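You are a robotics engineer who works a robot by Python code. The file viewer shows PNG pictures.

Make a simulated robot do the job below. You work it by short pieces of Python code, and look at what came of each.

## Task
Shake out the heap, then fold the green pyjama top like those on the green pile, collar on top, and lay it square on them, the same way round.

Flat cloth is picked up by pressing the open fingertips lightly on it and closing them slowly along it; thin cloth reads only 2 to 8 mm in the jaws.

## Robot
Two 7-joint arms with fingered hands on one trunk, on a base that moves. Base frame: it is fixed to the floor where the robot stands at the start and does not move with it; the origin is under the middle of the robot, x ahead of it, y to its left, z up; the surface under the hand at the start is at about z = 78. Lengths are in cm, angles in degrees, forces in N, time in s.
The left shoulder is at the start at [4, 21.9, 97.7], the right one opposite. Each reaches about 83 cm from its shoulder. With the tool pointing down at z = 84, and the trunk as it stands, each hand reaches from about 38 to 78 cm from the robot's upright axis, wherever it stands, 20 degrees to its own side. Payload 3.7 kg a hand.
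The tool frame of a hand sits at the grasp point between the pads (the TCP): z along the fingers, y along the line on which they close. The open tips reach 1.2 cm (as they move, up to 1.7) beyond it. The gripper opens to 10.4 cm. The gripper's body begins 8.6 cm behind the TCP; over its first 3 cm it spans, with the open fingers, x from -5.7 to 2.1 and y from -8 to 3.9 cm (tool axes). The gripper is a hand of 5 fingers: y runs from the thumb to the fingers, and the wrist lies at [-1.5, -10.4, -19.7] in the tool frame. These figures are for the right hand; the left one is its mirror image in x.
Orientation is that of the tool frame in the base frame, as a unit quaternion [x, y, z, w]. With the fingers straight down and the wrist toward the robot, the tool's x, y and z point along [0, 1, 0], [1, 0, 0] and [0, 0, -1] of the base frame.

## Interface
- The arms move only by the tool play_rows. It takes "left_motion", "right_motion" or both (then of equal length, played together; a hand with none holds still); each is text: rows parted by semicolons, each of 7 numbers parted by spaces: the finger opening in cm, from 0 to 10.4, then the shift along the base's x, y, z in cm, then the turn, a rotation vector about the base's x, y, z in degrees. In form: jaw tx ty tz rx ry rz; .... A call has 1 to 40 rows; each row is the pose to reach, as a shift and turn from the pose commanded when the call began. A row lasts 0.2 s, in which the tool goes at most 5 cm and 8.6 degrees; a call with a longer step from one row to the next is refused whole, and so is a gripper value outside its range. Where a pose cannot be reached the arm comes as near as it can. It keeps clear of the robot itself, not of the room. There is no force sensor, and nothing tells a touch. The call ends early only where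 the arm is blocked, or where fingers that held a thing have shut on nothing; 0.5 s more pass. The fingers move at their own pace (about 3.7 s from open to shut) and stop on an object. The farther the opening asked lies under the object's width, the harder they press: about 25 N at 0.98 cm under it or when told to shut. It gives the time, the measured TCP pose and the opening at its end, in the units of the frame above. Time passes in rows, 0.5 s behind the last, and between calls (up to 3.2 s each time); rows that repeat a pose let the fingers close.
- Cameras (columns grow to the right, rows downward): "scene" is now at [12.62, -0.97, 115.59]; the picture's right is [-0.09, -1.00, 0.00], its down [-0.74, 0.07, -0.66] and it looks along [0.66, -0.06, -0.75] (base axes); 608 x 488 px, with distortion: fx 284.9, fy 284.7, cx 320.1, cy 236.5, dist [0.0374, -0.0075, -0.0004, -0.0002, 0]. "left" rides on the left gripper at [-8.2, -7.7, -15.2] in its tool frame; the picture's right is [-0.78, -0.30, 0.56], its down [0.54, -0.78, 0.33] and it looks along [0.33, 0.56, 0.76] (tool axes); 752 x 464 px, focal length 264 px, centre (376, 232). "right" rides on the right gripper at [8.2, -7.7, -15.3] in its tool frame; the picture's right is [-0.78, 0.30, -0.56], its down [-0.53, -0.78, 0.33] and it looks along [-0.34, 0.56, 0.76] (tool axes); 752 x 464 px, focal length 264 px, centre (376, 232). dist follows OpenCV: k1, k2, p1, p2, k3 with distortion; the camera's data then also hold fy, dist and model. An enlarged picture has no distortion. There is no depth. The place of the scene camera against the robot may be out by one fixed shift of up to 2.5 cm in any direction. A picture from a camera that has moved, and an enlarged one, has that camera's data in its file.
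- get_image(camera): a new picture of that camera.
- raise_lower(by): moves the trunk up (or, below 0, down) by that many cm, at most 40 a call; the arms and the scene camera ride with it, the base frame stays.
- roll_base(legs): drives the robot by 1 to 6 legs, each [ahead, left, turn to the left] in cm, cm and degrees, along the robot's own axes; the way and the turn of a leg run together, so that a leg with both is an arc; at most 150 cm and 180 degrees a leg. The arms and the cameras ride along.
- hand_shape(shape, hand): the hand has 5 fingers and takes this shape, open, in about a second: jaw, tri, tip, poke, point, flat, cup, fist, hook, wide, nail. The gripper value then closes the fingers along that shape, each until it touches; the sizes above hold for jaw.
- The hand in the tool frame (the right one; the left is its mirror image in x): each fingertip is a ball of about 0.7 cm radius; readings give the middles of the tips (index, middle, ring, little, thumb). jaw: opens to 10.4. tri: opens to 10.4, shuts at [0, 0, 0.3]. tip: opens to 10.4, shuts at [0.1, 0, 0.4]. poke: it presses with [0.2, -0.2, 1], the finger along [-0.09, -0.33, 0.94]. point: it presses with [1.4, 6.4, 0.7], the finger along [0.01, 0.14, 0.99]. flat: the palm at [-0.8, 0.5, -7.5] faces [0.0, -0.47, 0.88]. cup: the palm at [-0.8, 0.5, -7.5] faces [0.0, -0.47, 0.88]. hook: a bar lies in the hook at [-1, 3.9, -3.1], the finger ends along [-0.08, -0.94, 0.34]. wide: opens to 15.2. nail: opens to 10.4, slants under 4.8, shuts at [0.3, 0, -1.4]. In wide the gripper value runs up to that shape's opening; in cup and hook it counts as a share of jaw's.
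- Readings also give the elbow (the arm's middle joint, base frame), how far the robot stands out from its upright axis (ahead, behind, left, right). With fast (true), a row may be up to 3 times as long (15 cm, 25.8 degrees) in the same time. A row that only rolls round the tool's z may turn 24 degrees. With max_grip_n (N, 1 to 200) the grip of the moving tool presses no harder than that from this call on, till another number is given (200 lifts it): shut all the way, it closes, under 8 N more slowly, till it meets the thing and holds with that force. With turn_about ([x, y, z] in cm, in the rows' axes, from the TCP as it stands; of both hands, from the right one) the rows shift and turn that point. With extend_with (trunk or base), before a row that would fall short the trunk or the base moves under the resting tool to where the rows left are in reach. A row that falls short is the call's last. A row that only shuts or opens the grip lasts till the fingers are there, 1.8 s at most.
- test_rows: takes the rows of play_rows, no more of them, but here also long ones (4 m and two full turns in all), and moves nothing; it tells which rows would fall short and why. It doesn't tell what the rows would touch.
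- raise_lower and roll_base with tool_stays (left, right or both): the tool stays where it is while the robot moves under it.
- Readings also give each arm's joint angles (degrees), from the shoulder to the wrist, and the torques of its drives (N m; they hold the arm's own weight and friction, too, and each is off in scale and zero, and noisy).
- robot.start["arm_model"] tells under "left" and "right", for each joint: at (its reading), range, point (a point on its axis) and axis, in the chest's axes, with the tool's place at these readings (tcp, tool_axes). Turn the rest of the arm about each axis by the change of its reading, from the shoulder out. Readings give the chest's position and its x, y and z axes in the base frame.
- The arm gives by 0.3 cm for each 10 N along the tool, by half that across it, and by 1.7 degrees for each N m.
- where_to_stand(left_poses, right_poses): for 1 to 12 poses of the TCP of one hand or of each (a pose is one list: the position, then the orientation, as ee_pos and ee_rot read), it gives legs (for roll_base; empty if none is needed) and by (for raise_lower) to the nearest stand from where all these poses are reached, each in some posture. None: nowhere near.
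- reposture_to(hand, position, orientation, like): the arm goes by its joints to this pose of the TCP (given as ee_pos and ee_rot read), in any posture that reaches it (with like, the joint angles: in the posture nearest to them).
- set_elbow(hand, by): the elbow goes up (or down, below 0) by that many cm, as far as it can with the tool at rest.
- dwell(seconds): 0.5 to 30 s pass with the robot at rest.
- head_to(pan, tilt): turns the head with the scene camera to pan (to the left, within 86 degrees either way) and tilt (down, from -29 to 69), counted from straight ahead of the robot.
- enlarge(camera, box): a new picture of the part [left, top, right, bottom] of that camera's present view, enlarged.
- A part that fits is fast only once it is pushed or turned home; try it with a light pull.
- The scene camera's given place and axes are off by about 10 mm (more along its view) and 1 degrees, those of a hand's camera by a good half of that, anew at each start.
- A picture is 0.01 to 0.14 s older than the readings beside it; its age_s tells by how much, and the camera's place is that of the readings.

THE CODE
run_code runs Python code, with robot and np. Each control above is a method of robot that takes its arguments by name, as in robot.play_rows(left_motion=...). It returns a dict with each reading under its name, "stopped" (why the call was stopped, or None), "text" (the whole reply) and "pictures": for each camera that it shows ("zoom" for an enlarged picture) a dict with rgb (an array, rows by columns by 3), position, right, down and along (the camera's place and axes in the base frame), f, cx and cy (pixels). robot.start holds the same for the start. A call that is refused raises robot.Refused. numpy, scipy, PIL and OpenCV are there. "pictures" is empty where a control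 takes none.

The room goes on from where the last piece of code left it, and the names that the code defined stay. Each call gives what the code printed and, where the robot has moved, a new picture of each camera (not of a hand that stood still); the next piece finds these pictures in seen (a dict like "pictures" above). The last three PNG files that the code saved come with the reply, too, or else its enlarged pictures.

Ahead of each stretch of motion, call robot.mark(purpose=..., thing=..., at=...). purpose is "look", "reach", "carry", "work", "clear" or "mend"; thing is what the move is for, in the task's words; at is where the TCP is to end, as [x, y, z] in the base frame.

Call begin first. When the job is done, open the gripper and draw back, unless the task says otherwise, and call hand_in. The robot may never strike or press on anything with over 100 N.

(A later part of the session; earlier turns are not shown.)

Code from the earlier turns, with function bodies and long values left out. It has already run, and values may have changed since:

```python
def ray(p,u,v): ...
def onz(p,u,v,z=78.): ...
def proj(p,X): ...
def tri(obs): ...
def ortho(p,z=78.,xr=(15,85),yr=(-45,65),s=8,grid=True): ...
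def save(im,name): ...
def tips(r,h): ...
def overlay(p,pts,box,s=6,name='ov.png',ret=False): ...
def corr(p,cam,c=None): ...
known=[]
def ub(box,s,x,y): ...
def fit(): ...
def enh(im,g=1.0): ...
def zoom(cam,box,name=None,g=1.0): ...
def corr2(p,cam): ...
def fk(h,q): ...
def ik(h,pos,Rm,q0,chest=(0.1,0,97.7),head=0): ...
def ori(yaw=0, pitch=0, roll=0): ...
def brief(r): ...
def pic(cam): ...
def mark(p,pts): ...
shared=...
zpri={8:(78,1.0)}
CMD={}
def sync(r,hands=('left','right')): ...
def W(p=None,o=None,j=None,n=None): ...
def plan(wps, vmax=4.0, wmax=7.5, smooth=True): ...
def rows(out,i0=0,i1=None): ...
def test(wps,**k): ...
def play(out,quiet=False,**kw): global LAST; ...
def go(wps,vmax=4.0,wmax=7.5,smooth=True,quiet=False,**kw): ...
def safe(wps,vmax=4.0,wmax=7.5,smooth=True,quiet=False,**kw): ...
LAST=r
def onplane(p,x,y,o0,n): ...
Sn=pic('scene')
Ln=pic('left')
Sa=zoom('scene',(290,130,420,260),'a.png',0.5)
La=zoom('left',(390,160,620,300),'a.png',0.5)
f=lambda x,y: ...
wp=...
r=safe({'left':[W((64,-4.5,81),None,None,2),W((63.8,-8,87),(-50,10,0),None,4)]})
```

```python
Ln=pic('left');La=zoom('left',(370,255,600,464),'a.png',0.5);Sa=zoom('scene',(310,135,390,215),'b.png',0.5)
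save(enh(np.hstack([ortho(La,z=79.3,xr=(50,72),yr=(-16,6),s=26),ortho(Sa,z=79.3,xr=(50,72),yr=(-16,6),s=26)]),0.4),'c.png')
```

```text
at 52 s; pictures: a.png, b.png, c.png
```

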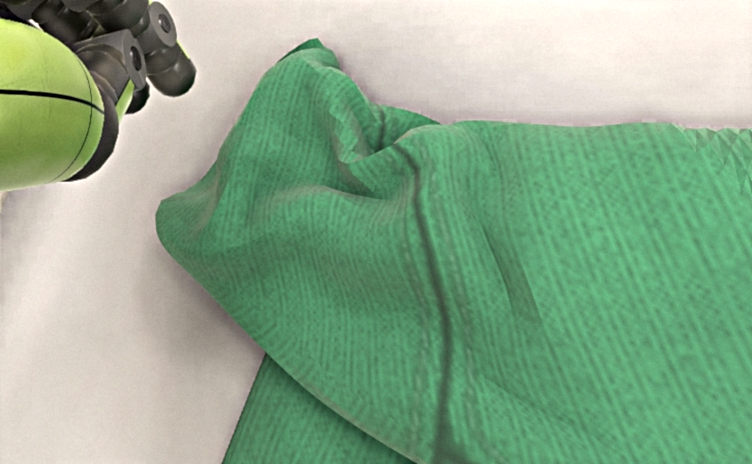

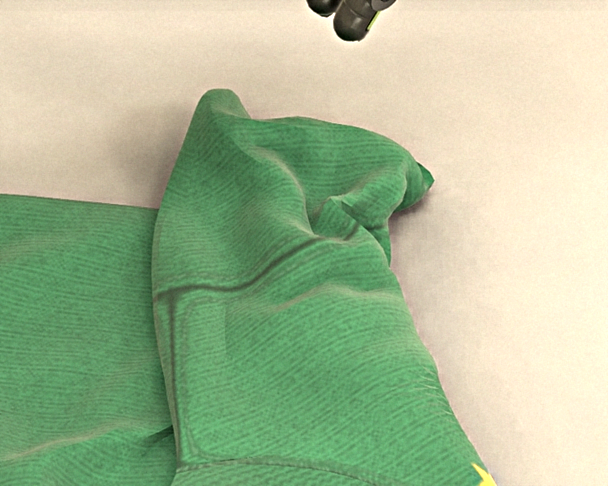

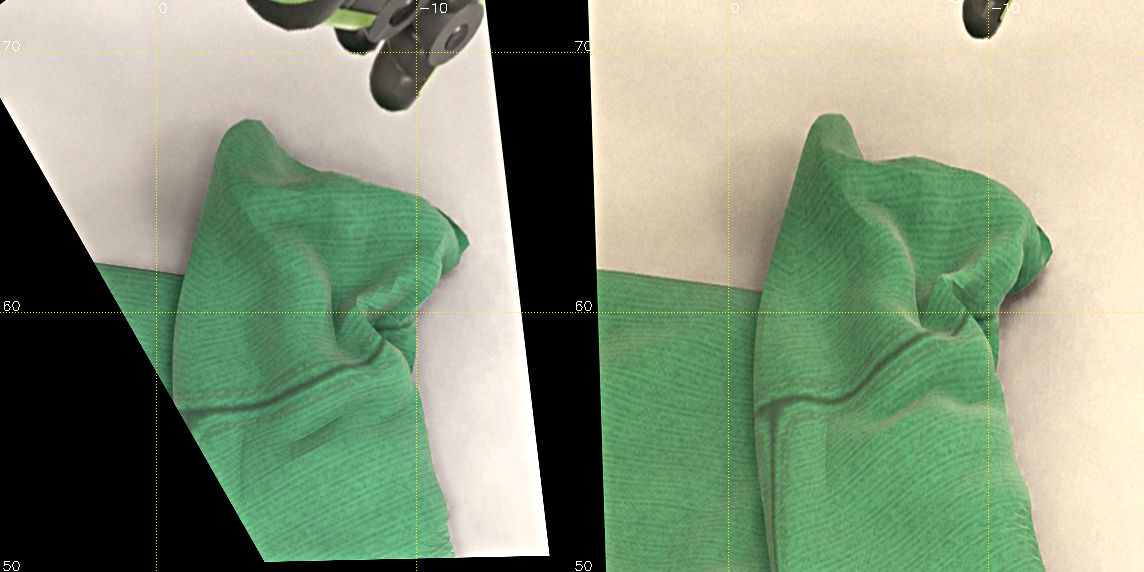

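```python
ZT=78.25
def zfor(o,j,zs,h):
    R=ori(*o); s=1 if h=='right' else -1
    g=j/2+0.75
    T=np.array([[0.6*s,g,0.35],[-1.1*s,g,0.38],[-2.8*s,g,0],[0,-g,0.25]])
    return zs+0.7-(T@R.T)[:,2].min()
def pinch_wps(h,xy,o,j0,zs,xy1=None,hold=4):
    xy1=xy if xy1 is None else xy1
    js=[j0,1.4]
    w=[W((*xy,zfor(o,j0,zs,h)),o,j0,3)]
    w.append(W((*xy1,zfor(o,1.0,zs,h)),o,1.4,int(np.ceil((j0-1.4)/0.55))))
    w.append(W(j=0,n=1)); w.append(W(n=hold))
    return w
robot.mark(purpose='mend',thing='green pyjama top (far sleeve slipped; take it again)',at=[63.2,-3.4,79.6])
CMD['left']['j']=0
o=(-65,14,0)
r=safe({'left':[W((63.3,-4.5,85.5),o,5.5,9)]+pinch_wps('left',(63.3,-3.3),o,5.5,ZT+0.1)},max_grip_n=8)
print(r['left_fingertips'])
zoom('left',(320,200,520,340),'a.png',0.5);
```

```text
t 58.8 stopped None
left [63.31, -3.22, 79.61] [0.969, 0.216, 0.025, 0.118] gap 1.37 q [64.5, 8.0, -72.4, 40.8, 103.9, -41.3, -55.3] tq [17.65, -0.23, 4.96, 3.01, 0.48, 0.49, -0.02]
right [35.05, -16.11, 80.97] [0.462, 0.887, -0.003, 0.0] gap 0.57 q [80.9, 62.3, -116.8, 134.2, -153.8, 46.4, -117.3] tq [9.54, 1.03, 4.67, 3.56, -0.49, -0.26, -0.01]
[0.25, -0.14, 115.66] [0.01, -0.21, -0.2]
err {'left': 0.08}
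[[-0.67, 1.14, 0.32], [1.07, 1.38, 0.31], [2.64, 1.04, -0.06], [4.25, 1.17, -1.25], [-0.12, -0.47, -0.01]]
at 59 s; pictures: scene, left, a.png
```

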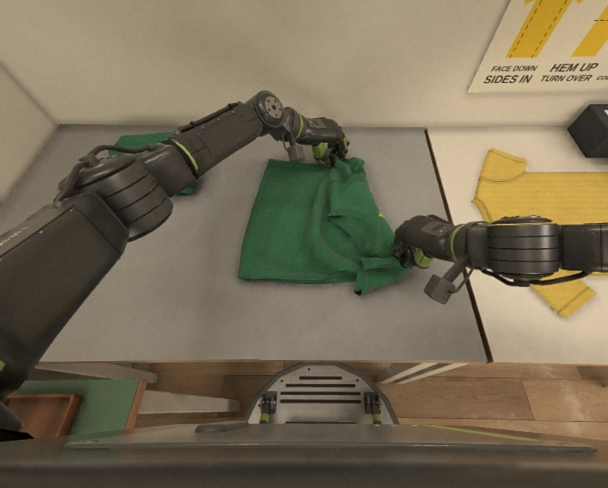

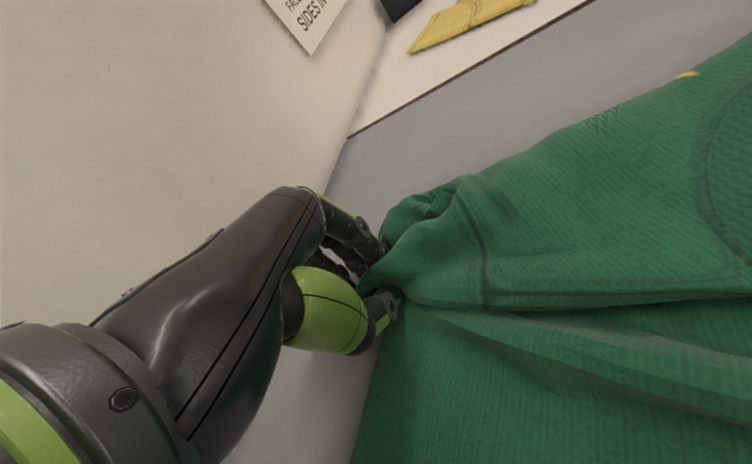

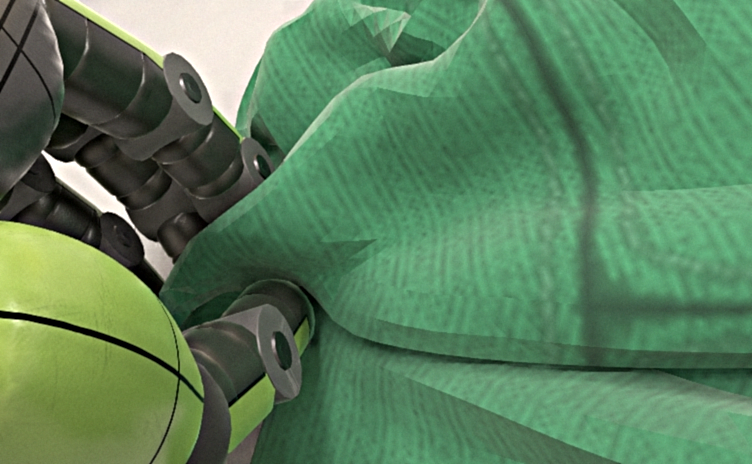

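```python
robot.mark(purpose='work',thing='green pyjama top (open out the far shoulder)',at=[66.5,-19,80.5])
r=safe({'left':[W((63.4,-3.5,81.2),None,None,2),W((63.6,-6,85.5),(-58,16,0),None,3)]})
print(r['left_fingertips'])
zoom('left',(300,200,560,400),'a.png',0.5);zoom('scene',(290,110,440,270),'b.png',0.5);
```

```text
t 60.5 stopped None
left [63.55, -5.93, 85.62] [0.952, 0.271, 0.037, 0.134] gap 1.33 q [71.2, 11.8, -81.4, 54.9, 95.3, -33.1, -28.9] tq [18.31, -0.04, 6.41, 2.39, 0.27, 0.86, 0.0]
right [35.05, -16.12, 80.96] [0.462, 0.887, -0.003, 0.0] gap 0.57 q [80.9, 62.3, -116.8, 134.2, -153.8, 46.4, -117.3] tq [9.49, 0.88, 4.47, 3.11, -0.49, -0.22, 0.01]
[0.26, -0.15, 115.69] [0.01, -0.21, -0.2]
err {'left': 0.15}
[[-0.67, 1.14, 0.32], [1.09, 1.25, 0.37], [2.64, 1.04, -0.06], [4.25, 1.17, -1.25], [-0.12, -0.47, -0.01]]
at 61 s; pictures: scene, left, a.png, b.png
```

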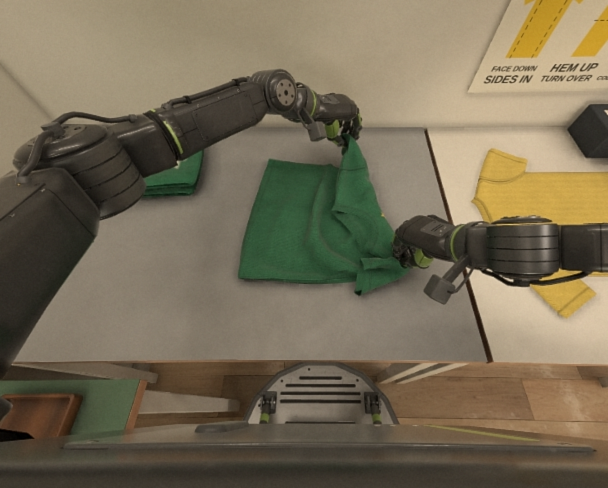

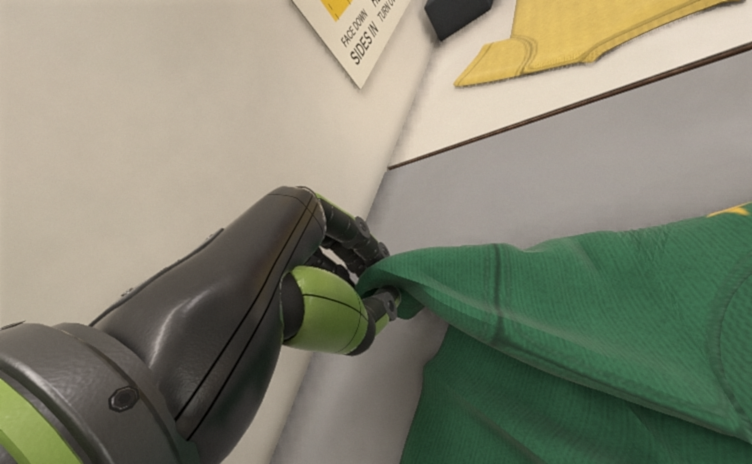

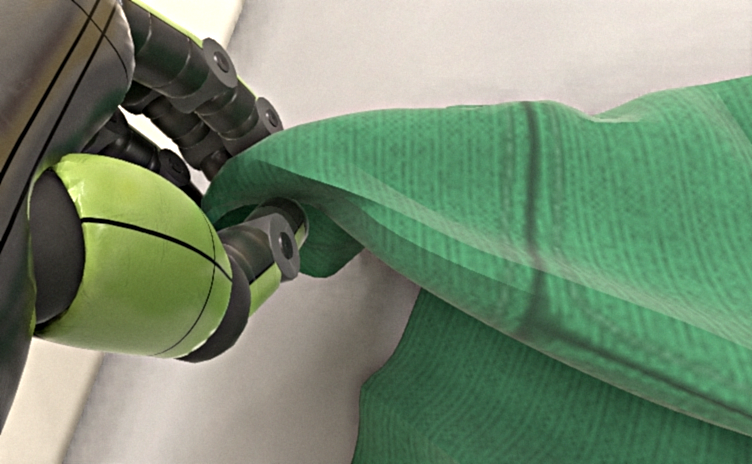

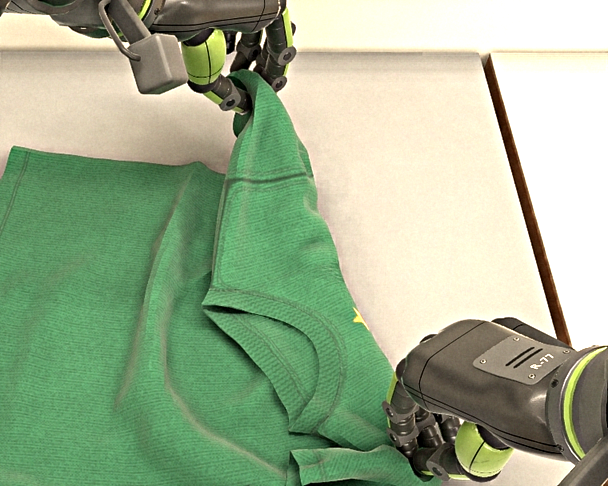

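```python
wp={'left':[W((66.5,-6,92),(-48,24,0),None,4),W((67,-13,87),(-42,26,0),None,3),W((67,-17.5,80.6),(-42,28,0),None,4)],
    'right':[W((34,-11,95),(40,0,0)),W((34,-18,88),(35,0,0)),W((34,-22,80.3),(32,0,0))]}
r=safe(wp)
Sn=pic('scene');save(enh(ortho(Sn,z=78.8,xr=(18,78),yr=(-32,36),s=12),0.4),'a.png')
```

```text
t 64.2 stopped None
left [67.05, -17.37, 80.58] [0.886, 0.396, 0.099, 0.221] gap 1.33 q [65.3, -14.3, -87.7, 22.3, 94.6, -6.7, -23.1] tq [18.22, -3.07, 3.15, 2.54, -0.05, 1.06, 0.12]
right [34.02, -22.08, 80.27] [0.484, 0.875, -0.003, -0.001] gap 0.57 q [82.3, 74.3, -120.8, 134.0, -153.4, 38.8, -123.8] tq [7.86, 1.37, 4.54, 3.89, -0.3, -0.32, 0.04]
[0.24, -0.25, 115.74] [0.01, -0.21, -0.2]
err {'left': 0.14, 'right': 0.09}
at 64 s; pictures: scene, right, left, a.png
```

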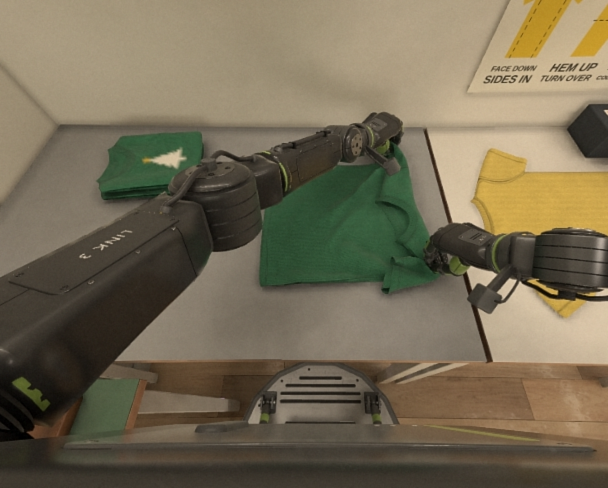

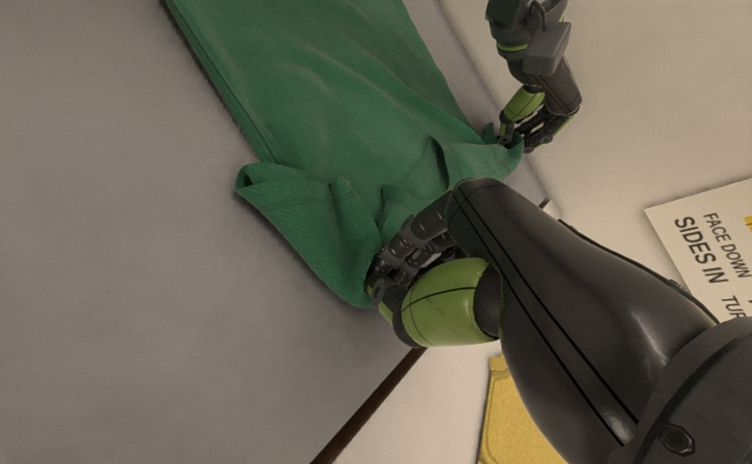

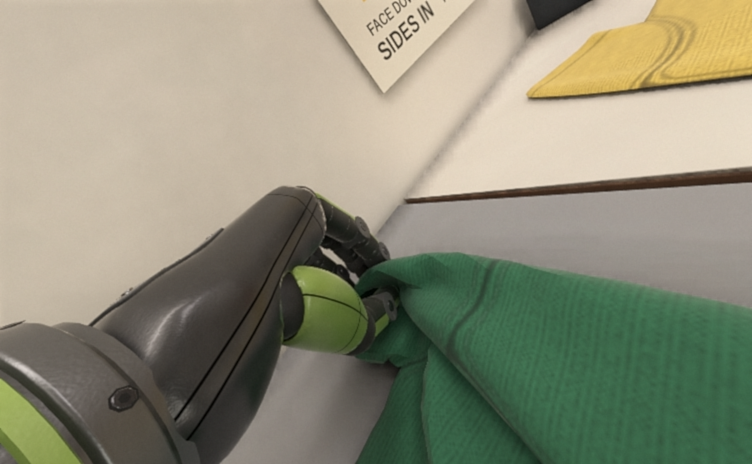

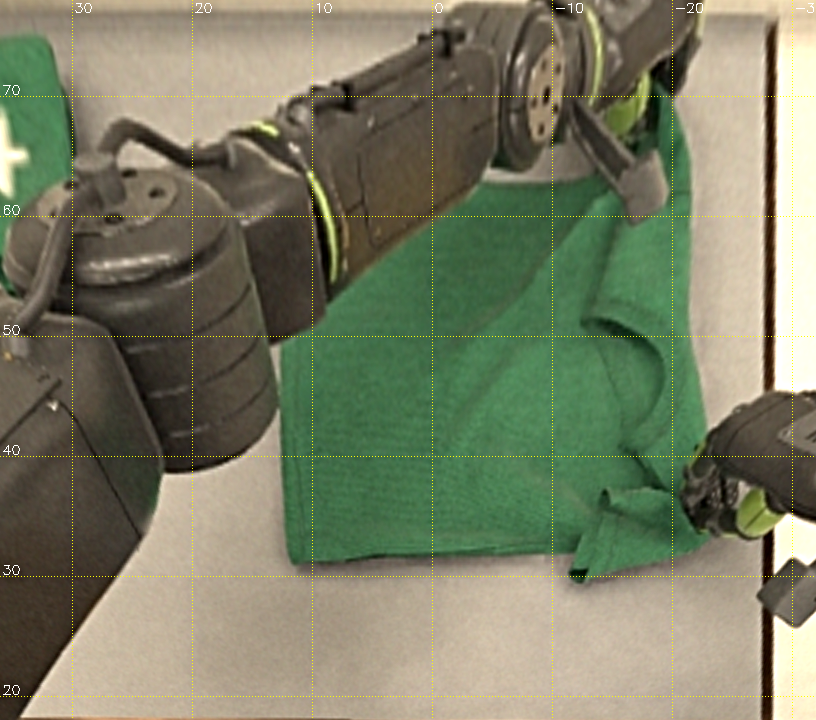

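```python
robot.mark(purpose='reach',thing='green pyjama top (collar)',at=[52,-5,90])
r=safe({'left':[W(j=3.5),W((66,-17,86),(-42,24,0),4.5,3),W((54,-4,91),(-65,18,0),4.5,5)]})
Sn=pic('scene');Ln=pic('left')
Sa=zoom('scene',(340,120,470,290),'a.png',0.5)
save(enh(ortho(Ln,z=79.5,xr=(36,76),yr=(-30,4),s=18),0.4),'b.png')
```

```text
t 67.7 stopped None
left [53.95, -3.96, 91.04] [0.964, 0.216, 0.033, 0.151] gap 4.48 q [80.2, 29.0, -92.5, 88.7, 89.0, -27.9, -9.1] tq [15.75, 0.05, 8.25, 1.24, 0.16, 1.02, 0.03]
right [34.06, -22.12, 80.24] [0.484, 0.875, -0.003, -0.001] gap 0.57 q [81.8, 74.5, -120.3, 133.7, -153.2, 38.6, -124.1] tq [8.2, 1.28, 4.39, 3.84, -0.41, -0.35, 0.04]
[0.24, -0.14, 115.78] [0.01, -0.21, -0.2]
err {'left': 0.08}
at 68 s; pictures: scene, left, a.png, b.png
```

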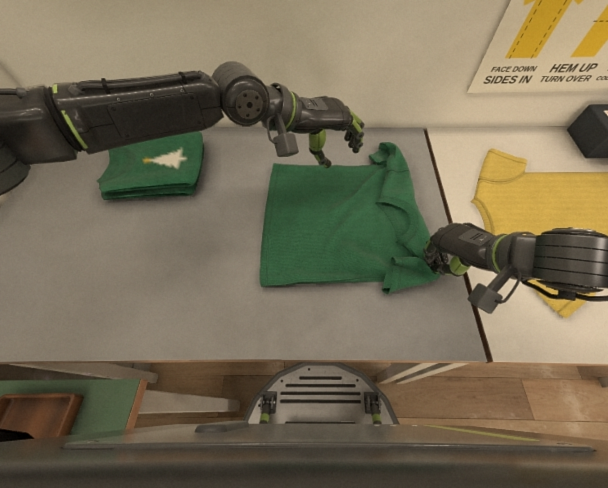

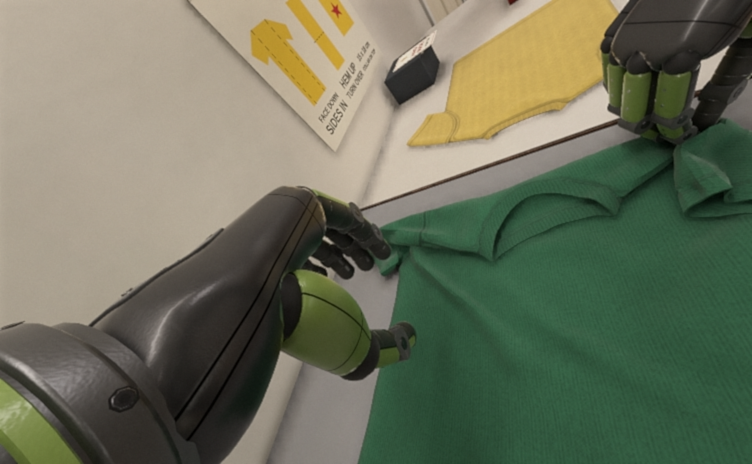

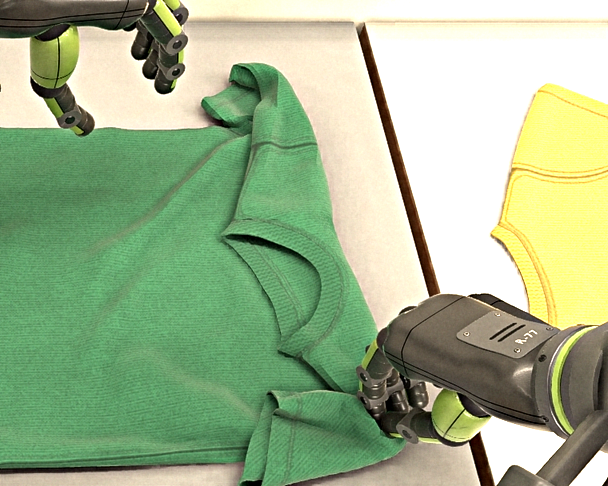

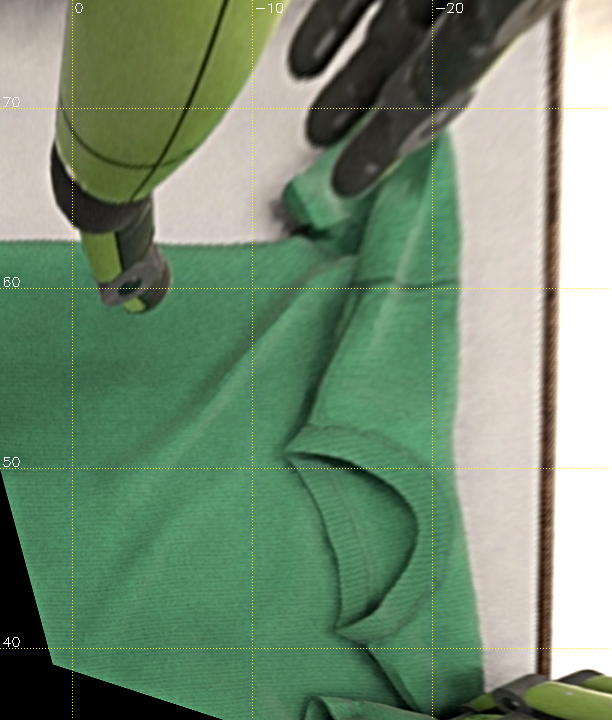

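```python
La=zoom('left',(400,160,640,290),'a.png',0.5)
for n_,a,b in [('neckF',(222,238),(489.5,261.5)),('junction',(254,143),(420,244)),('neckN',(278,351),(616,216))]:
    print(n_,tri([(Sa,*a),(Ln,*b)]))
print(onz(Ln,489.5,261.5,80.3),onz(Sa,222,238,80.3))
```

```text
neckF (array([ 51.87, -12.88,  77.5 ]), [0.07, 0.07])
junction (array([ 60.61, -16.19,  79.07]), [0.1, 0.1])
neckN (array([ 40.85, -15.68,  77.99]), [0.1, 0.1])
[ 50.88 -11.19  80.3 ] [ 49.66 -12.13  80.3 ]
at 68 s; pictures: a.png
```

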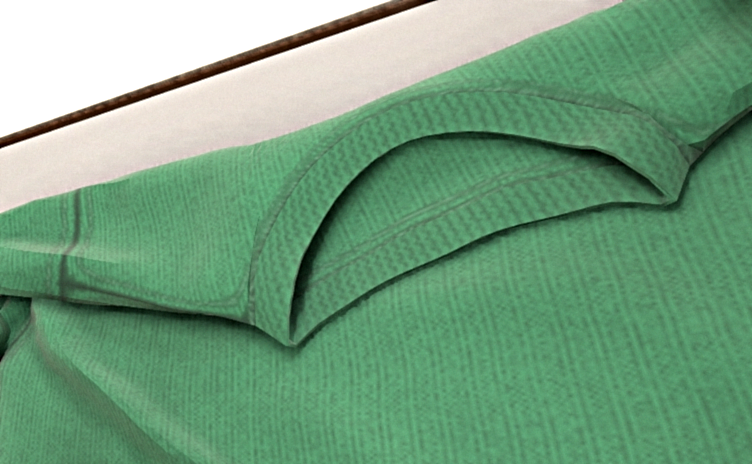

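```python
def raw(cam,box=None):
    return robot.get_image(camera=cam)['pictures'][cam] if box is None else robot.enlarge(camera=cam,box=list(box))['pictures']['zoom']
Lt=raw('left',(310,215,470,365)); Ly=raw('left',(350,70,630,220)); St=raw('scene',(295,105,395,185))
T=tips(LAST,'left')
save(mark(corr(Lt,'left'),T),'a.png'); print(proj(corr(Lt,'left'),T),proj(Lt,T))
save(mark(corr(Ly,'left'),[(51.3,-34,78.8),(42,-34,78.6),(68.2,-43.6,78.7),(76.7,-28.4,78.3)]),'b.png')
save(mark(corr(St,'scene'),T),'c.png'); print(proj(corr(St,'scene'),T))
```

```text
[[348.65  87.81]
 [296.46 126.9 ]
 [231.96 153.89]
 [149.51 166.2 ]
 [415.46 342.04]] [[322.31  88.86]
 [272.19 127.14]
 [209.84 153.75]
 [129.07 166.03]
 [383.51 334.36]]
[[373.92 260.4 ]
 [345.08 229.5 ]
 [320.83 185.58]
 [294.02 126.18]
 [203.12 345.77]]
at 68 s; pictures: a.png, b.png, c.png
```

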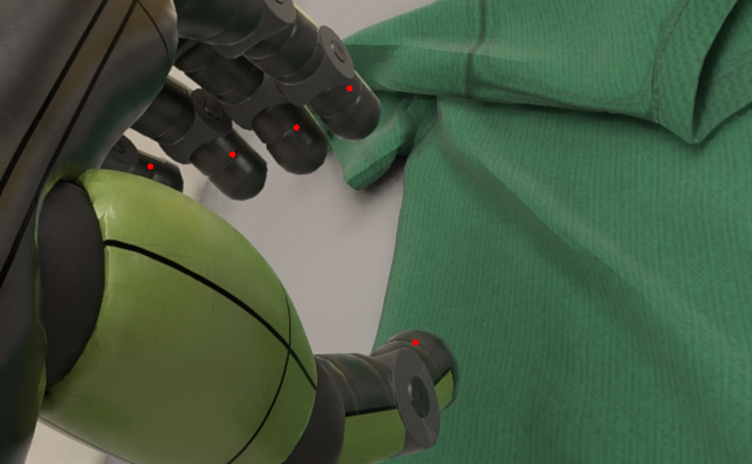

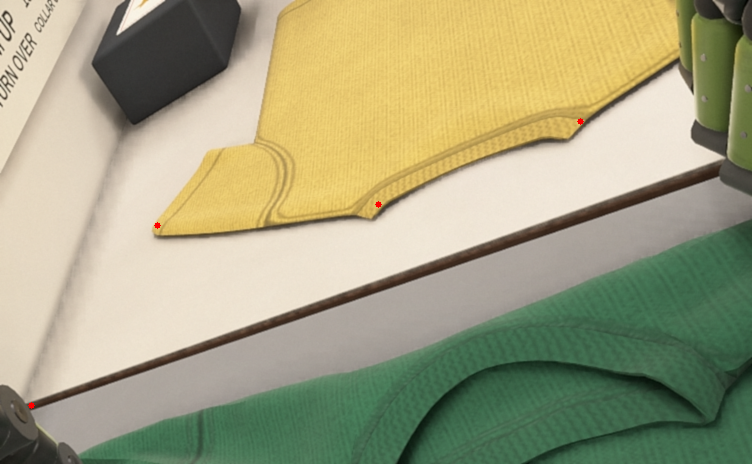

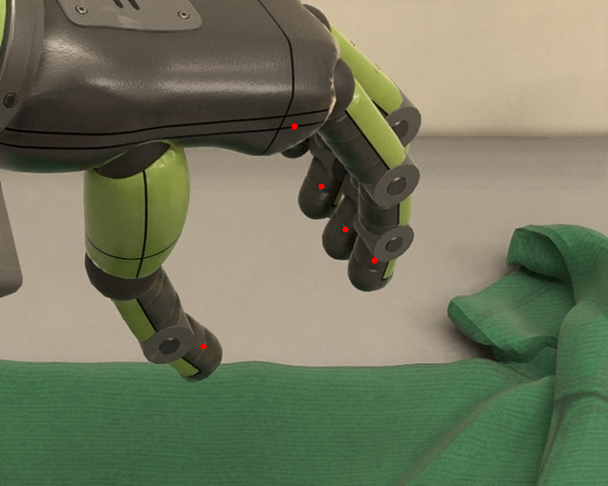

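```python
for i,(x,y) in zip([0,1,2,4],[(353,113),(297,146),(238,172),(422,370)]): known.append((Lt,'left',x,y,T[i]))
for i,(x,y) in zip([0,1,2,4],[(370,270),(341,241),(318,200),(199,357)]): known.append((St,'scene',x,y,T[i]))
Sar=raw('scene',(340,120,470,290))
shared[9]+=[(Ly,'left',374,219),(Sar,'scene',491,233)];shared[10]+=[(Ly,'left',574,138)];shared[11]+=[(Ly,'left',157,234),(Sar,'scene',545,85)]
shared.append([(Sar,'scene',222,238),(Lt,'left',696,143)]); zpri[len(shared)-1]=(79.3,0.4)
shared.append([(Sar,'scene',278,351),(Ly,'left',713,422)]); zpri[len(shared)-1]=(79.4,0.4)
shared.append([(Sar,'scene',256,143),(Lt,'left',471,88)])
zpri[8]=(78.2,0.3);zpri[9]=(78.8,0.3);zpri[10]=(78.8,0.3);zpri[11]=(78.7,0.3)
import io,contextlib
b=io.StringIO()
with contextlib.redirect_stdout(b): fit()
print(b.getvalue()[:900])
Sa=corr(Sar,'scene');Ln=pic('left')
save(enh(np.hstack([ortho(Ln,z=79.8,xr=(36,74),yr=(-28,-4),s=20),ortho(Sa,z=79.8,xr=(36,74),yr=(-28,-4),s=20)]),0.4),'b.png')
```

```text
{'scene': array([ 0.42,  0.97,  0.81, -0.72,  0.24,  0.1 ,  0.12,  0.99, -0.3 ]), 'left': array([-0.58, -0.4 ,  0.34, -0.03, -0.69, -0.12,  0.  ,  0.  ,  0.  ]), 'right': array([-0.13,  0.12,  0.33,  0.11,  0.39, -0.16,  0.  ,  0.  ,  0.  ])}
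[[ 61.3  41.   82. ]
 [ 61.7  31.7  82.3]
 [ 54.5  28.8  81.3]
 [ 53.4  29.7  79.2]
 [ 54.7   4.2  85. ]
 [ 46.9  12.   80.1]
 [ 45.3 -11.2  78.4]
 [ 42.1  -9.8  78.7]
 [ 77.3 -28.6  78.3]
 [ 51.8 -34.2  78.6]
 [ 42.4 -34.1  78.5]
 [ 68.7 -43.7  78.7]
 [ 41.    2.4  79.4]
 [ 51.  -12.4  79.2]
 [ 40.8 -15.4  79. ]
 [ 60.1 -16.1  80.1]]
[ 0.7  1.6  0.8 -1.   0.3  0.1  0.1  0.7 -0.2 -1.3 -0.9  0.8 -0.1 -1.5 -0.3 -0.3  0.3  0.7  0.2  0.9 -0.3 -0.7  0.3 -0.4  0.5 -0.7  0.6 -1.1  0.2
 -0.3 -0.1 -0.1  1.2  0.   0.2  0.1 -0.2 -0.1 -0.   0.4  0.   0.   0.2 -0.1 -0.1 -0.2 -0.1  0.3 -0.4  0.3  0.5  0.1  1.   0.2  0.9 -0.   0.4  0.1
 -0.5  0.4 -0.1  0.1 -0.1 -0
at 68 s; pictures: b.png
```

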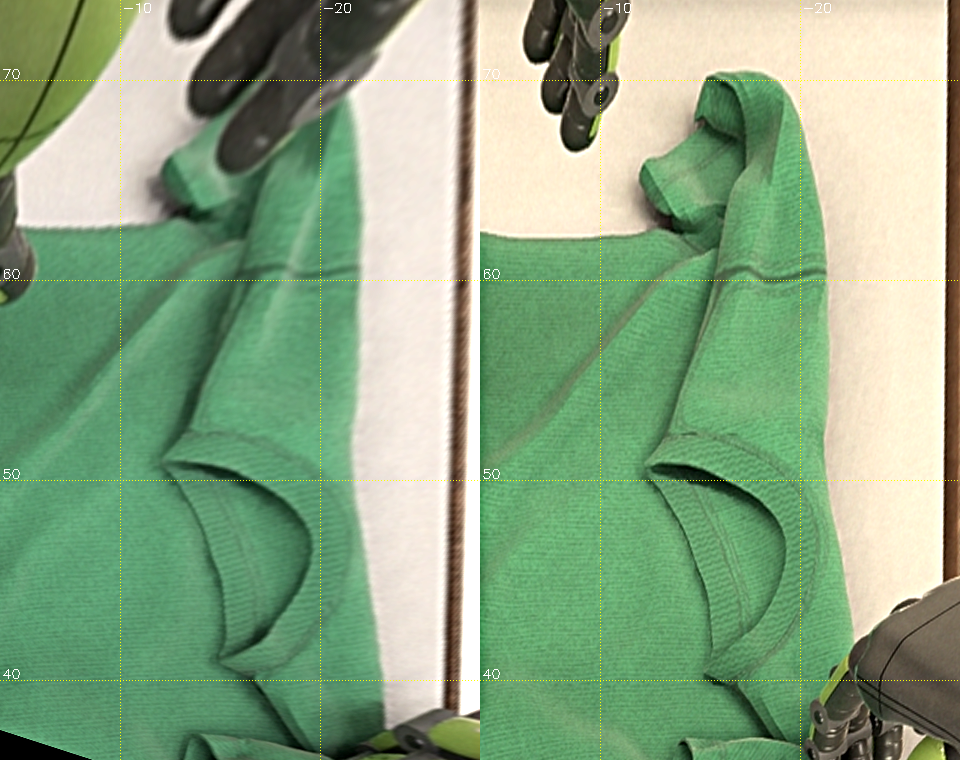

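```python
o=(-72,25,0)
r=safe({'left':[W((55.6,-14.5,85),o,4.4,4)]+pinch_wps('left',(56.0,-15.8),o,4.4,79.0,(56.2,-16.8))},max_grip_n=8)
print(r['left_fingertips'])
zoom('left',(320,200,520,340),'a.png',0.5);
```

```text
t 72.2 stopped None
left [56.17, -16.71, 80.45] [0.965, 0.152, 0.032, 0.212] gap 0.87 q [60.0, 2.1, -77.1, 51.4, 107.3, -28.6, -55.6] tq [16.73, -2.42, 5.56, 3.66, 0.4, 0.67, 0.05]
right [34.03, -22.08, 80.28] [0.484, 0.875, -0.003, -0.001] gap 0.57 q [82.0, 74.5, -120.2, 134.0, -153.1, 38.9, -124.2] tq [7.86, 1.76, 3.87, 3.77, -0.38, -0.34, 0.0]
[0.22, -0.21, 115.69] [0.01, -0.21, -0.2]
err {'left': 0.09}
[[-0.54, 0.9, 0.3], [1.01, 1.02, 0.27], [2.65, 0.68, 0.02], [4.27, 0.92, -1.29], [-0.05, -0.58, 0.06]]
at 72 s; pictures: scene, left, a.png
```

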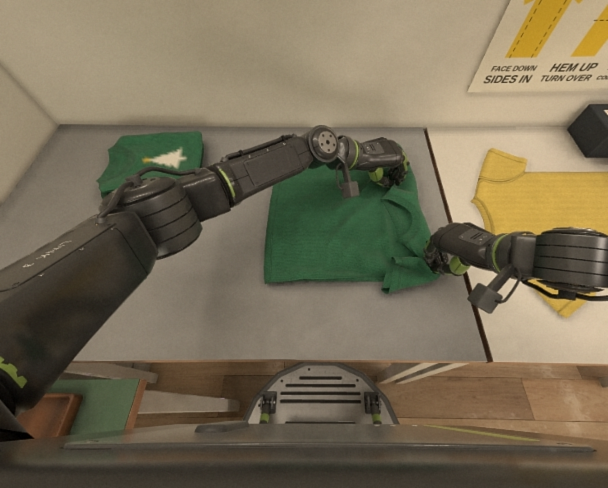

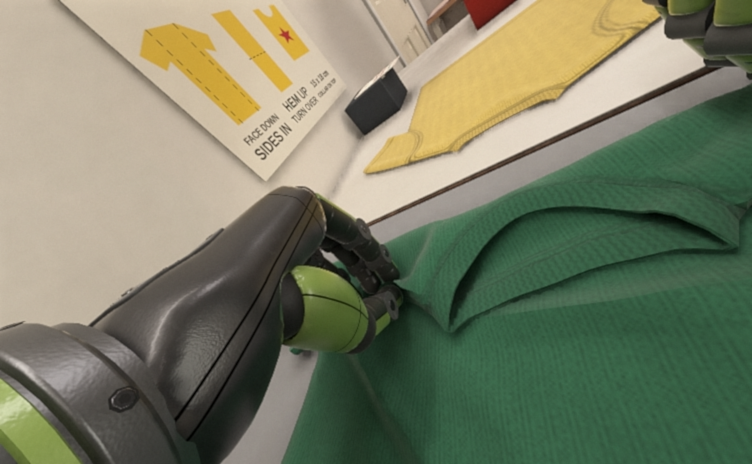

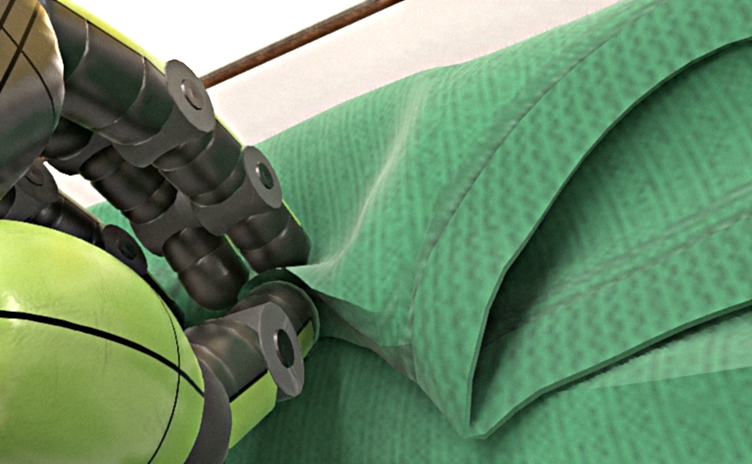

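```python
robot.mark(purpose='work',thing='green pyjama top (turn the collar out flat)',at=[56.5,-26,80.5])
r=safe({'left':[W((56.2,-17,82),None,None,2),W((56.4,-19,85),(-66,22,0),None,3)]})
print(r['left_fingertips'])
zoom('left',(300,160,640,400),'a.png',0.5);
```

```text
t 73.6 stopped None
left [56.4, -18.93, 85.05] [0.96, 0.205, 0.037, 0.186] gap 0.72 q [72.3, 1.9, -92.7, 58.9, 94.6, -20.3, -20.7] tq [17.42, -1.1, 6.19, 2.15, 0.07, 1.14, 0.09]
right [34.03, -22.1, 80.28] [0.484, 0.875, -0.003, -0.001] gap 0.57 q [82.0, 74.4, -120.2, 134.0, -153.1, 38.9, -124.1] tq [7.8, 1.2, 4.62, 3.92, -0.41, -0.27, 0.08]
[0.22, -0.24, 115.71] [0.01, -0.21, -0.2]
err {'left': 0.09}
[[-0.49, 0.76, 0.26], [1.12, 0.9, 0.37], [2.67, 0.53, 0.05], [4.27, 0.66, -1.29], [-0.05, -0.58, 0.06]]
at 74 s; pictures: scene, left, a.png
```

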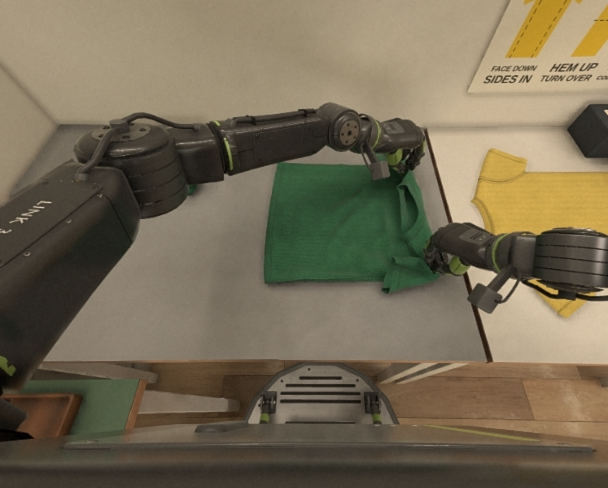

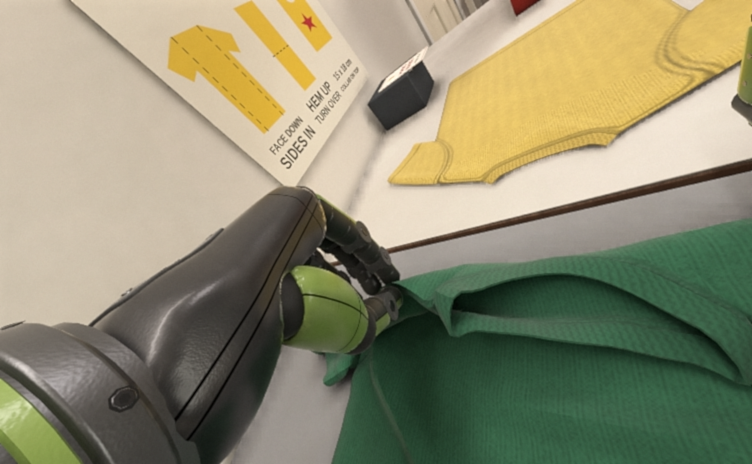

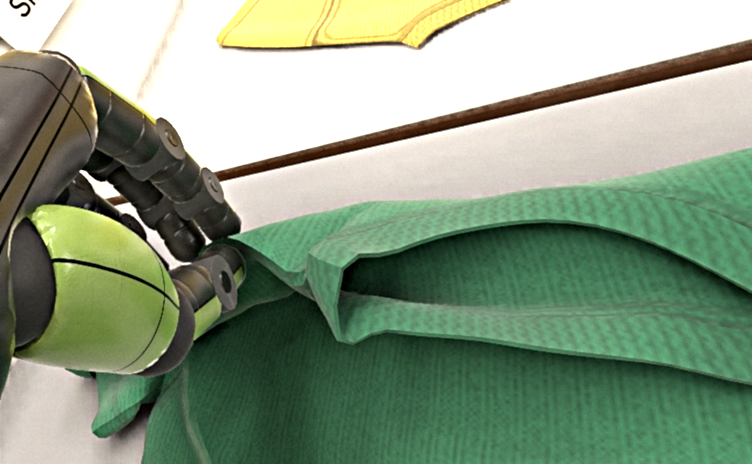

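```python
r=safe({'right':[W(j=3.2)]},quiet=True)
r=safe({'right':[W((33.5,-23,86),None,4,3),W((33,-25,93),(35,0,0),4.4,3),W(n=3)],
        'left':[W((56.4,-20,85.7),(-65,22,0),None,3),W((56.4,-25,84.5),(-62,20,0),None,3),W((56.6,-28.3,80.4),(-60,18,0),None,3)]})
Sa=zoom('scene',(340,120,490,300),'a.png',0.5);Rn=pic('right')
```

```text
NOT PLAYED 9 left hand would fall short: row 9 (row 9: the arm would meet the robot's body; short by 1.2 cm and 1.0 degrees; the last pose is in reach with the trunk moved by -5.0 cm; with extend_with the robot looks for a place from which the rows are in reach)
left fingertips at the last pose, as now bent (base frame): [[56.6, -29.2, 80.4], [58.0, -28.5, 80.5], [59.1, -27.3, 80.6], [60.3, -26.3, 81.9], [56.2, -27.8, 80.2]]
right fingertips at the last pose, as now bent (base frame): [[34.6, -23.3, 92.6], [35.6, -24.7, 92.6], [36.5, -26.0, 93.0], [37.5, -27.1, 94.2], [31.1, -26.4, 92.7]]
Traceback (most recent call last):
  File "code42", line 2, in <module>
    r=safe({'right':[W((33.5,-23,86),None,4,3),W((33,-25,93),(35,0,0),4.4,3),W(n=3)],
  File "code22", line 8, in safe
    print('NOT PLAYED',n,t); raise RuntimeError('unreachable')
                             ^^^^^^^^^^^^^^^^^^^^^^^^^^^^^^^^^
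RuntimeError: unreachable
at 75 s; pictures: scene, right
```

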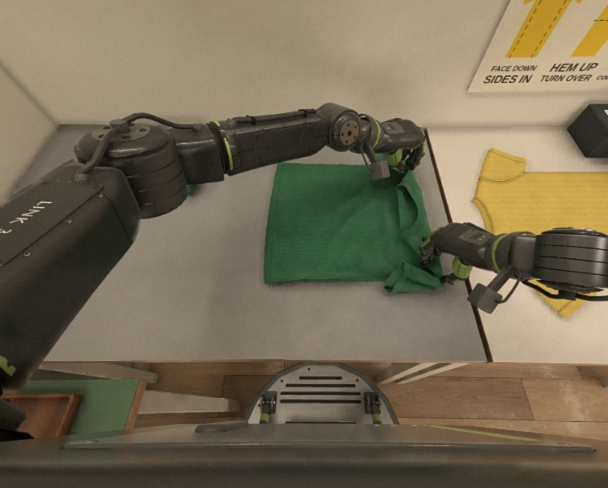

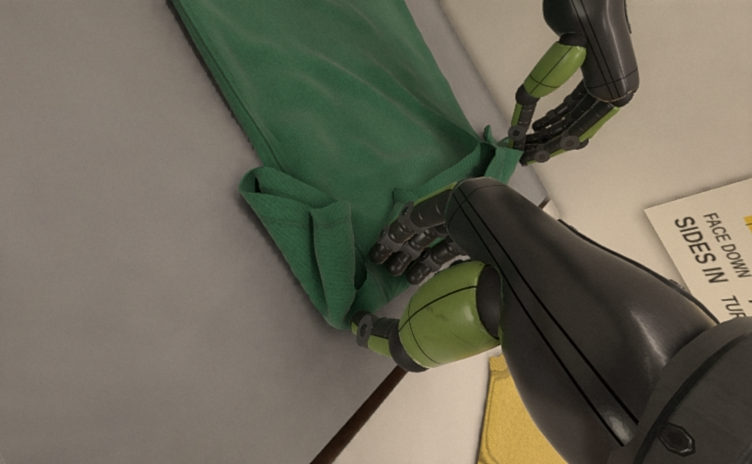

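```python
for oo in [(-52,22,0),(-48,26,0),(-45,30,0),(-45,35,0)]:
    wp={'right':[W((33.5,-23,86),None,4,3),W((33,-25,93),(35,0,0),4.4,3),W(n=3)],
        'left':[W((56.4,-20,85.7),(-62,22,0),None,3),W((56.4,-25,84.5),(oo[0]-4,oo[1],0),None,3),W((56.6,-28,80.5),oo,None,3)]}
    t=robot.test_rows(**rows(plan(wp)))['text']; print(oo,t[:120])
    if 'every row is in reach' in t: break
r=safe(wp)
Sa=zoom('scene',(340,120,490,300),'a.png',0.5);Rn=pic('right')
```

```text
(-52, 22, 0) every row is in reach
left fingertips at the last pose, as now bent (base frame): [[56.7, -28.9, 80.6], [58.0, -28.0, 80
t 77.4 stopped None
left [56.65, -27.91, 80.57] [0.928, 0.32, 0.062, 0.18] gap 0.72 q [65.8, -19.6, -93.9, 34.9, 54.9, -15.9, 20.3] tq [15.91, -3.78, 4.47, 2.57, -0.18, 1.07, 0.1]
right [33.02, -25.09, 92.97] [0.461, 0.887, -0.001, 0.002] gap 4.26 q [101.5, 90.9, -109.2, 142.4, -109.5, 50.5, -158.2] tq [5.3, -1.72, 5.1, 1.6, -0.27, -0.65, 0.04]
[0.17, -0.31, 115.71] [0.01, -0.21, -0.2]
err {'right': 0.1, 'left': 0.12}
at 77 s; pictures: scene, right, left, a.png
```

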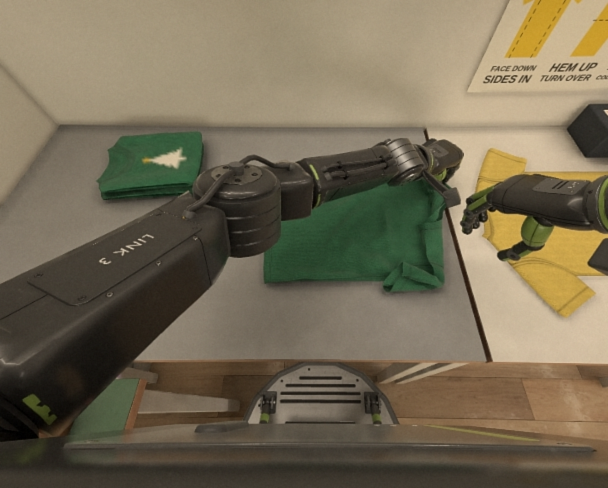

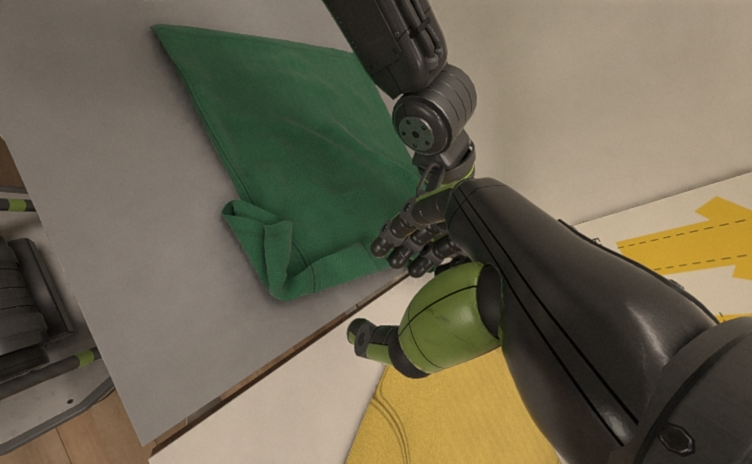

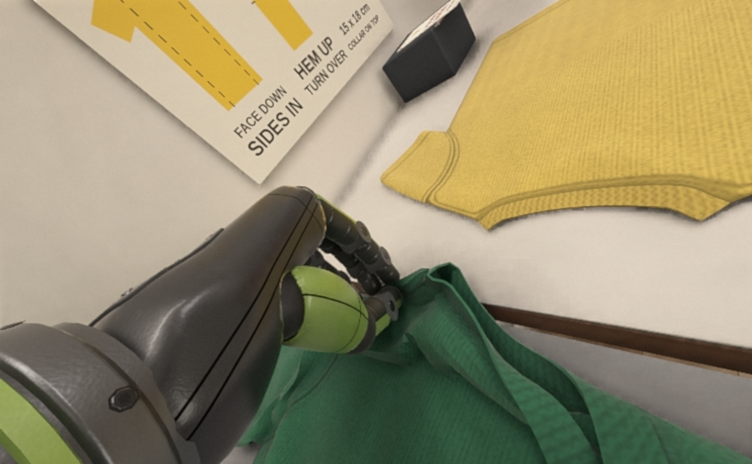

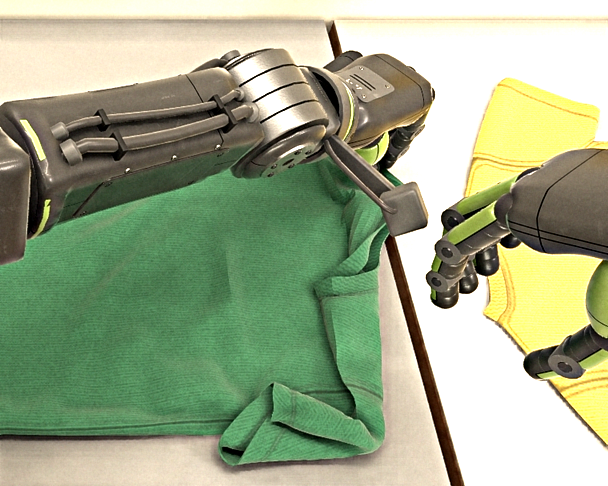

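```python
Ra=zoom('right',(205,180,405,320),'a.png',0.5);Sa=zoom('scene',(375,200,465,305),None,0.5)
save(enh(np.hstack([ortho(Ra,z=79.6,xr=(26,52),yr=(-30,-6),s=24),ortho(Sa,z=79.6,xr=(26,52),yr=(-30,-6),s=24)]),0.4),'b.png')
qR=np.array(LAST['right_joint angles']);qL=np.array(LAST['left_joint angles']);CH=np.array(LAST['chest position'])
for p,o in [((37,-24,90),(75,0,0)),((37,-26,92),(80,10,0)),((36,-24,88),(85,10,0))]:
    q,e=ik('right',p,ori(*o),np.array([85,70,-100,120,75,-30,0.]),CH);print(p,o,q.round(0),round(e,2))
    print(np.array([np.r_[fk('right',qR+(q-qR)*s)[0]+CH, fk('right',qR+(q-qR)*s)[0]+CH+fk('right',qR+(q-qR)*s)[1]@[8.2,-7.7,-15.3]] for s in np.linspace(0,1,7)]).round(0))
print('left cam',seen['left']['position'],(fk('left',qL)[2]+CH).round(0))
for o in [(45,0,0),(55,0,0),(60,10,0),(0,0,0),(-40,0,0)]:
    q,e=ik('right',(38.5,-21,79.6),ori(*o),qR,CH);print(o,q.round(0),round(e,2))
```

```text
(37, -24, 90) (75, 0, 0) [ 84.  77. -96. 119. 108. -51. -43.] 0.0
[[ 33. -25.  93.  22. -23. 108.]
 [ 31. -15. 100.  27. -23. 117.]
 [ 37. -12. 109.  36. -29. 119.]
 [ 47. -18. 112.  41. -36. 112.]
 [ 52. -26. 105.  38. -38. 103.]
 [ 48. -28.  94.  31. -34. 100.]
 [ 37. -24.  90.  27. -29. 105.]]
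(37, -26, 92) (80, 10, 0) [ 81.  82. -92. 113. 127. -53. -66.] 0.0
[[ 33. -25.  93.  22. -23. 108.]
 [ 31. -15. 100.  28. -23. 117.]
 [ 38. -14. 110.  37. -31. 119.]
 [ 49. -22. 112.  41. -40. 113.]
 [ 53. -31. 104.  38. -43. 103.]
 [ 47. -32.  93.  31. -39. 100.]
 [ 37. -26.  92.  27. -35. 106.]]
(36, -24, 88) (85, 10, 0) [ 74.  78. -92. 113. 126. -50. -71.] 0.0
[[ 33. -25.  93.  22. -23. 108.]
 [ 31. -15.  99.  27. -23. 116.]
 [ 38. -14. 108.  37. -30. 118.]
 [ 48. -20. 110.  42. -38. 111.]
 [ 53. -28. 101.  39. -41. 101.]
 [ 47. -30.  90.  31. -38.  97.]
 [ 36. -24.  88.  27. -33. 102.]]
left cam [ 42.3  -22.79  91.81] [[  4.  15. 116.]
 [  4.  22. 116.]
 [ 12.  18. 112.]
 [ 31.   9. 104.]
 [ 37.   3. 101.]
 [ 47. -14.  95.]
 [ 50. -17.  92.]]
(45, 0, 0) [  79.   68. -113.  121. -130.   30. -154.] 0.0
(55, 0, 0) [  97.   63. -134.  118. -114.   19. -170.] 0.01
(60, 10, 0) [ 101.   63. -145.  117. -120.    1. -170.] 0.94
(0, 0, 0) [  68.   61. -105.  131. -160.   68.  -90.] 0.0
(-40, 0, 0) [  68.   46. -103.  127. -149.  100.  -53.] 0.0
at 77 s; pictures: a.png, b.png
```

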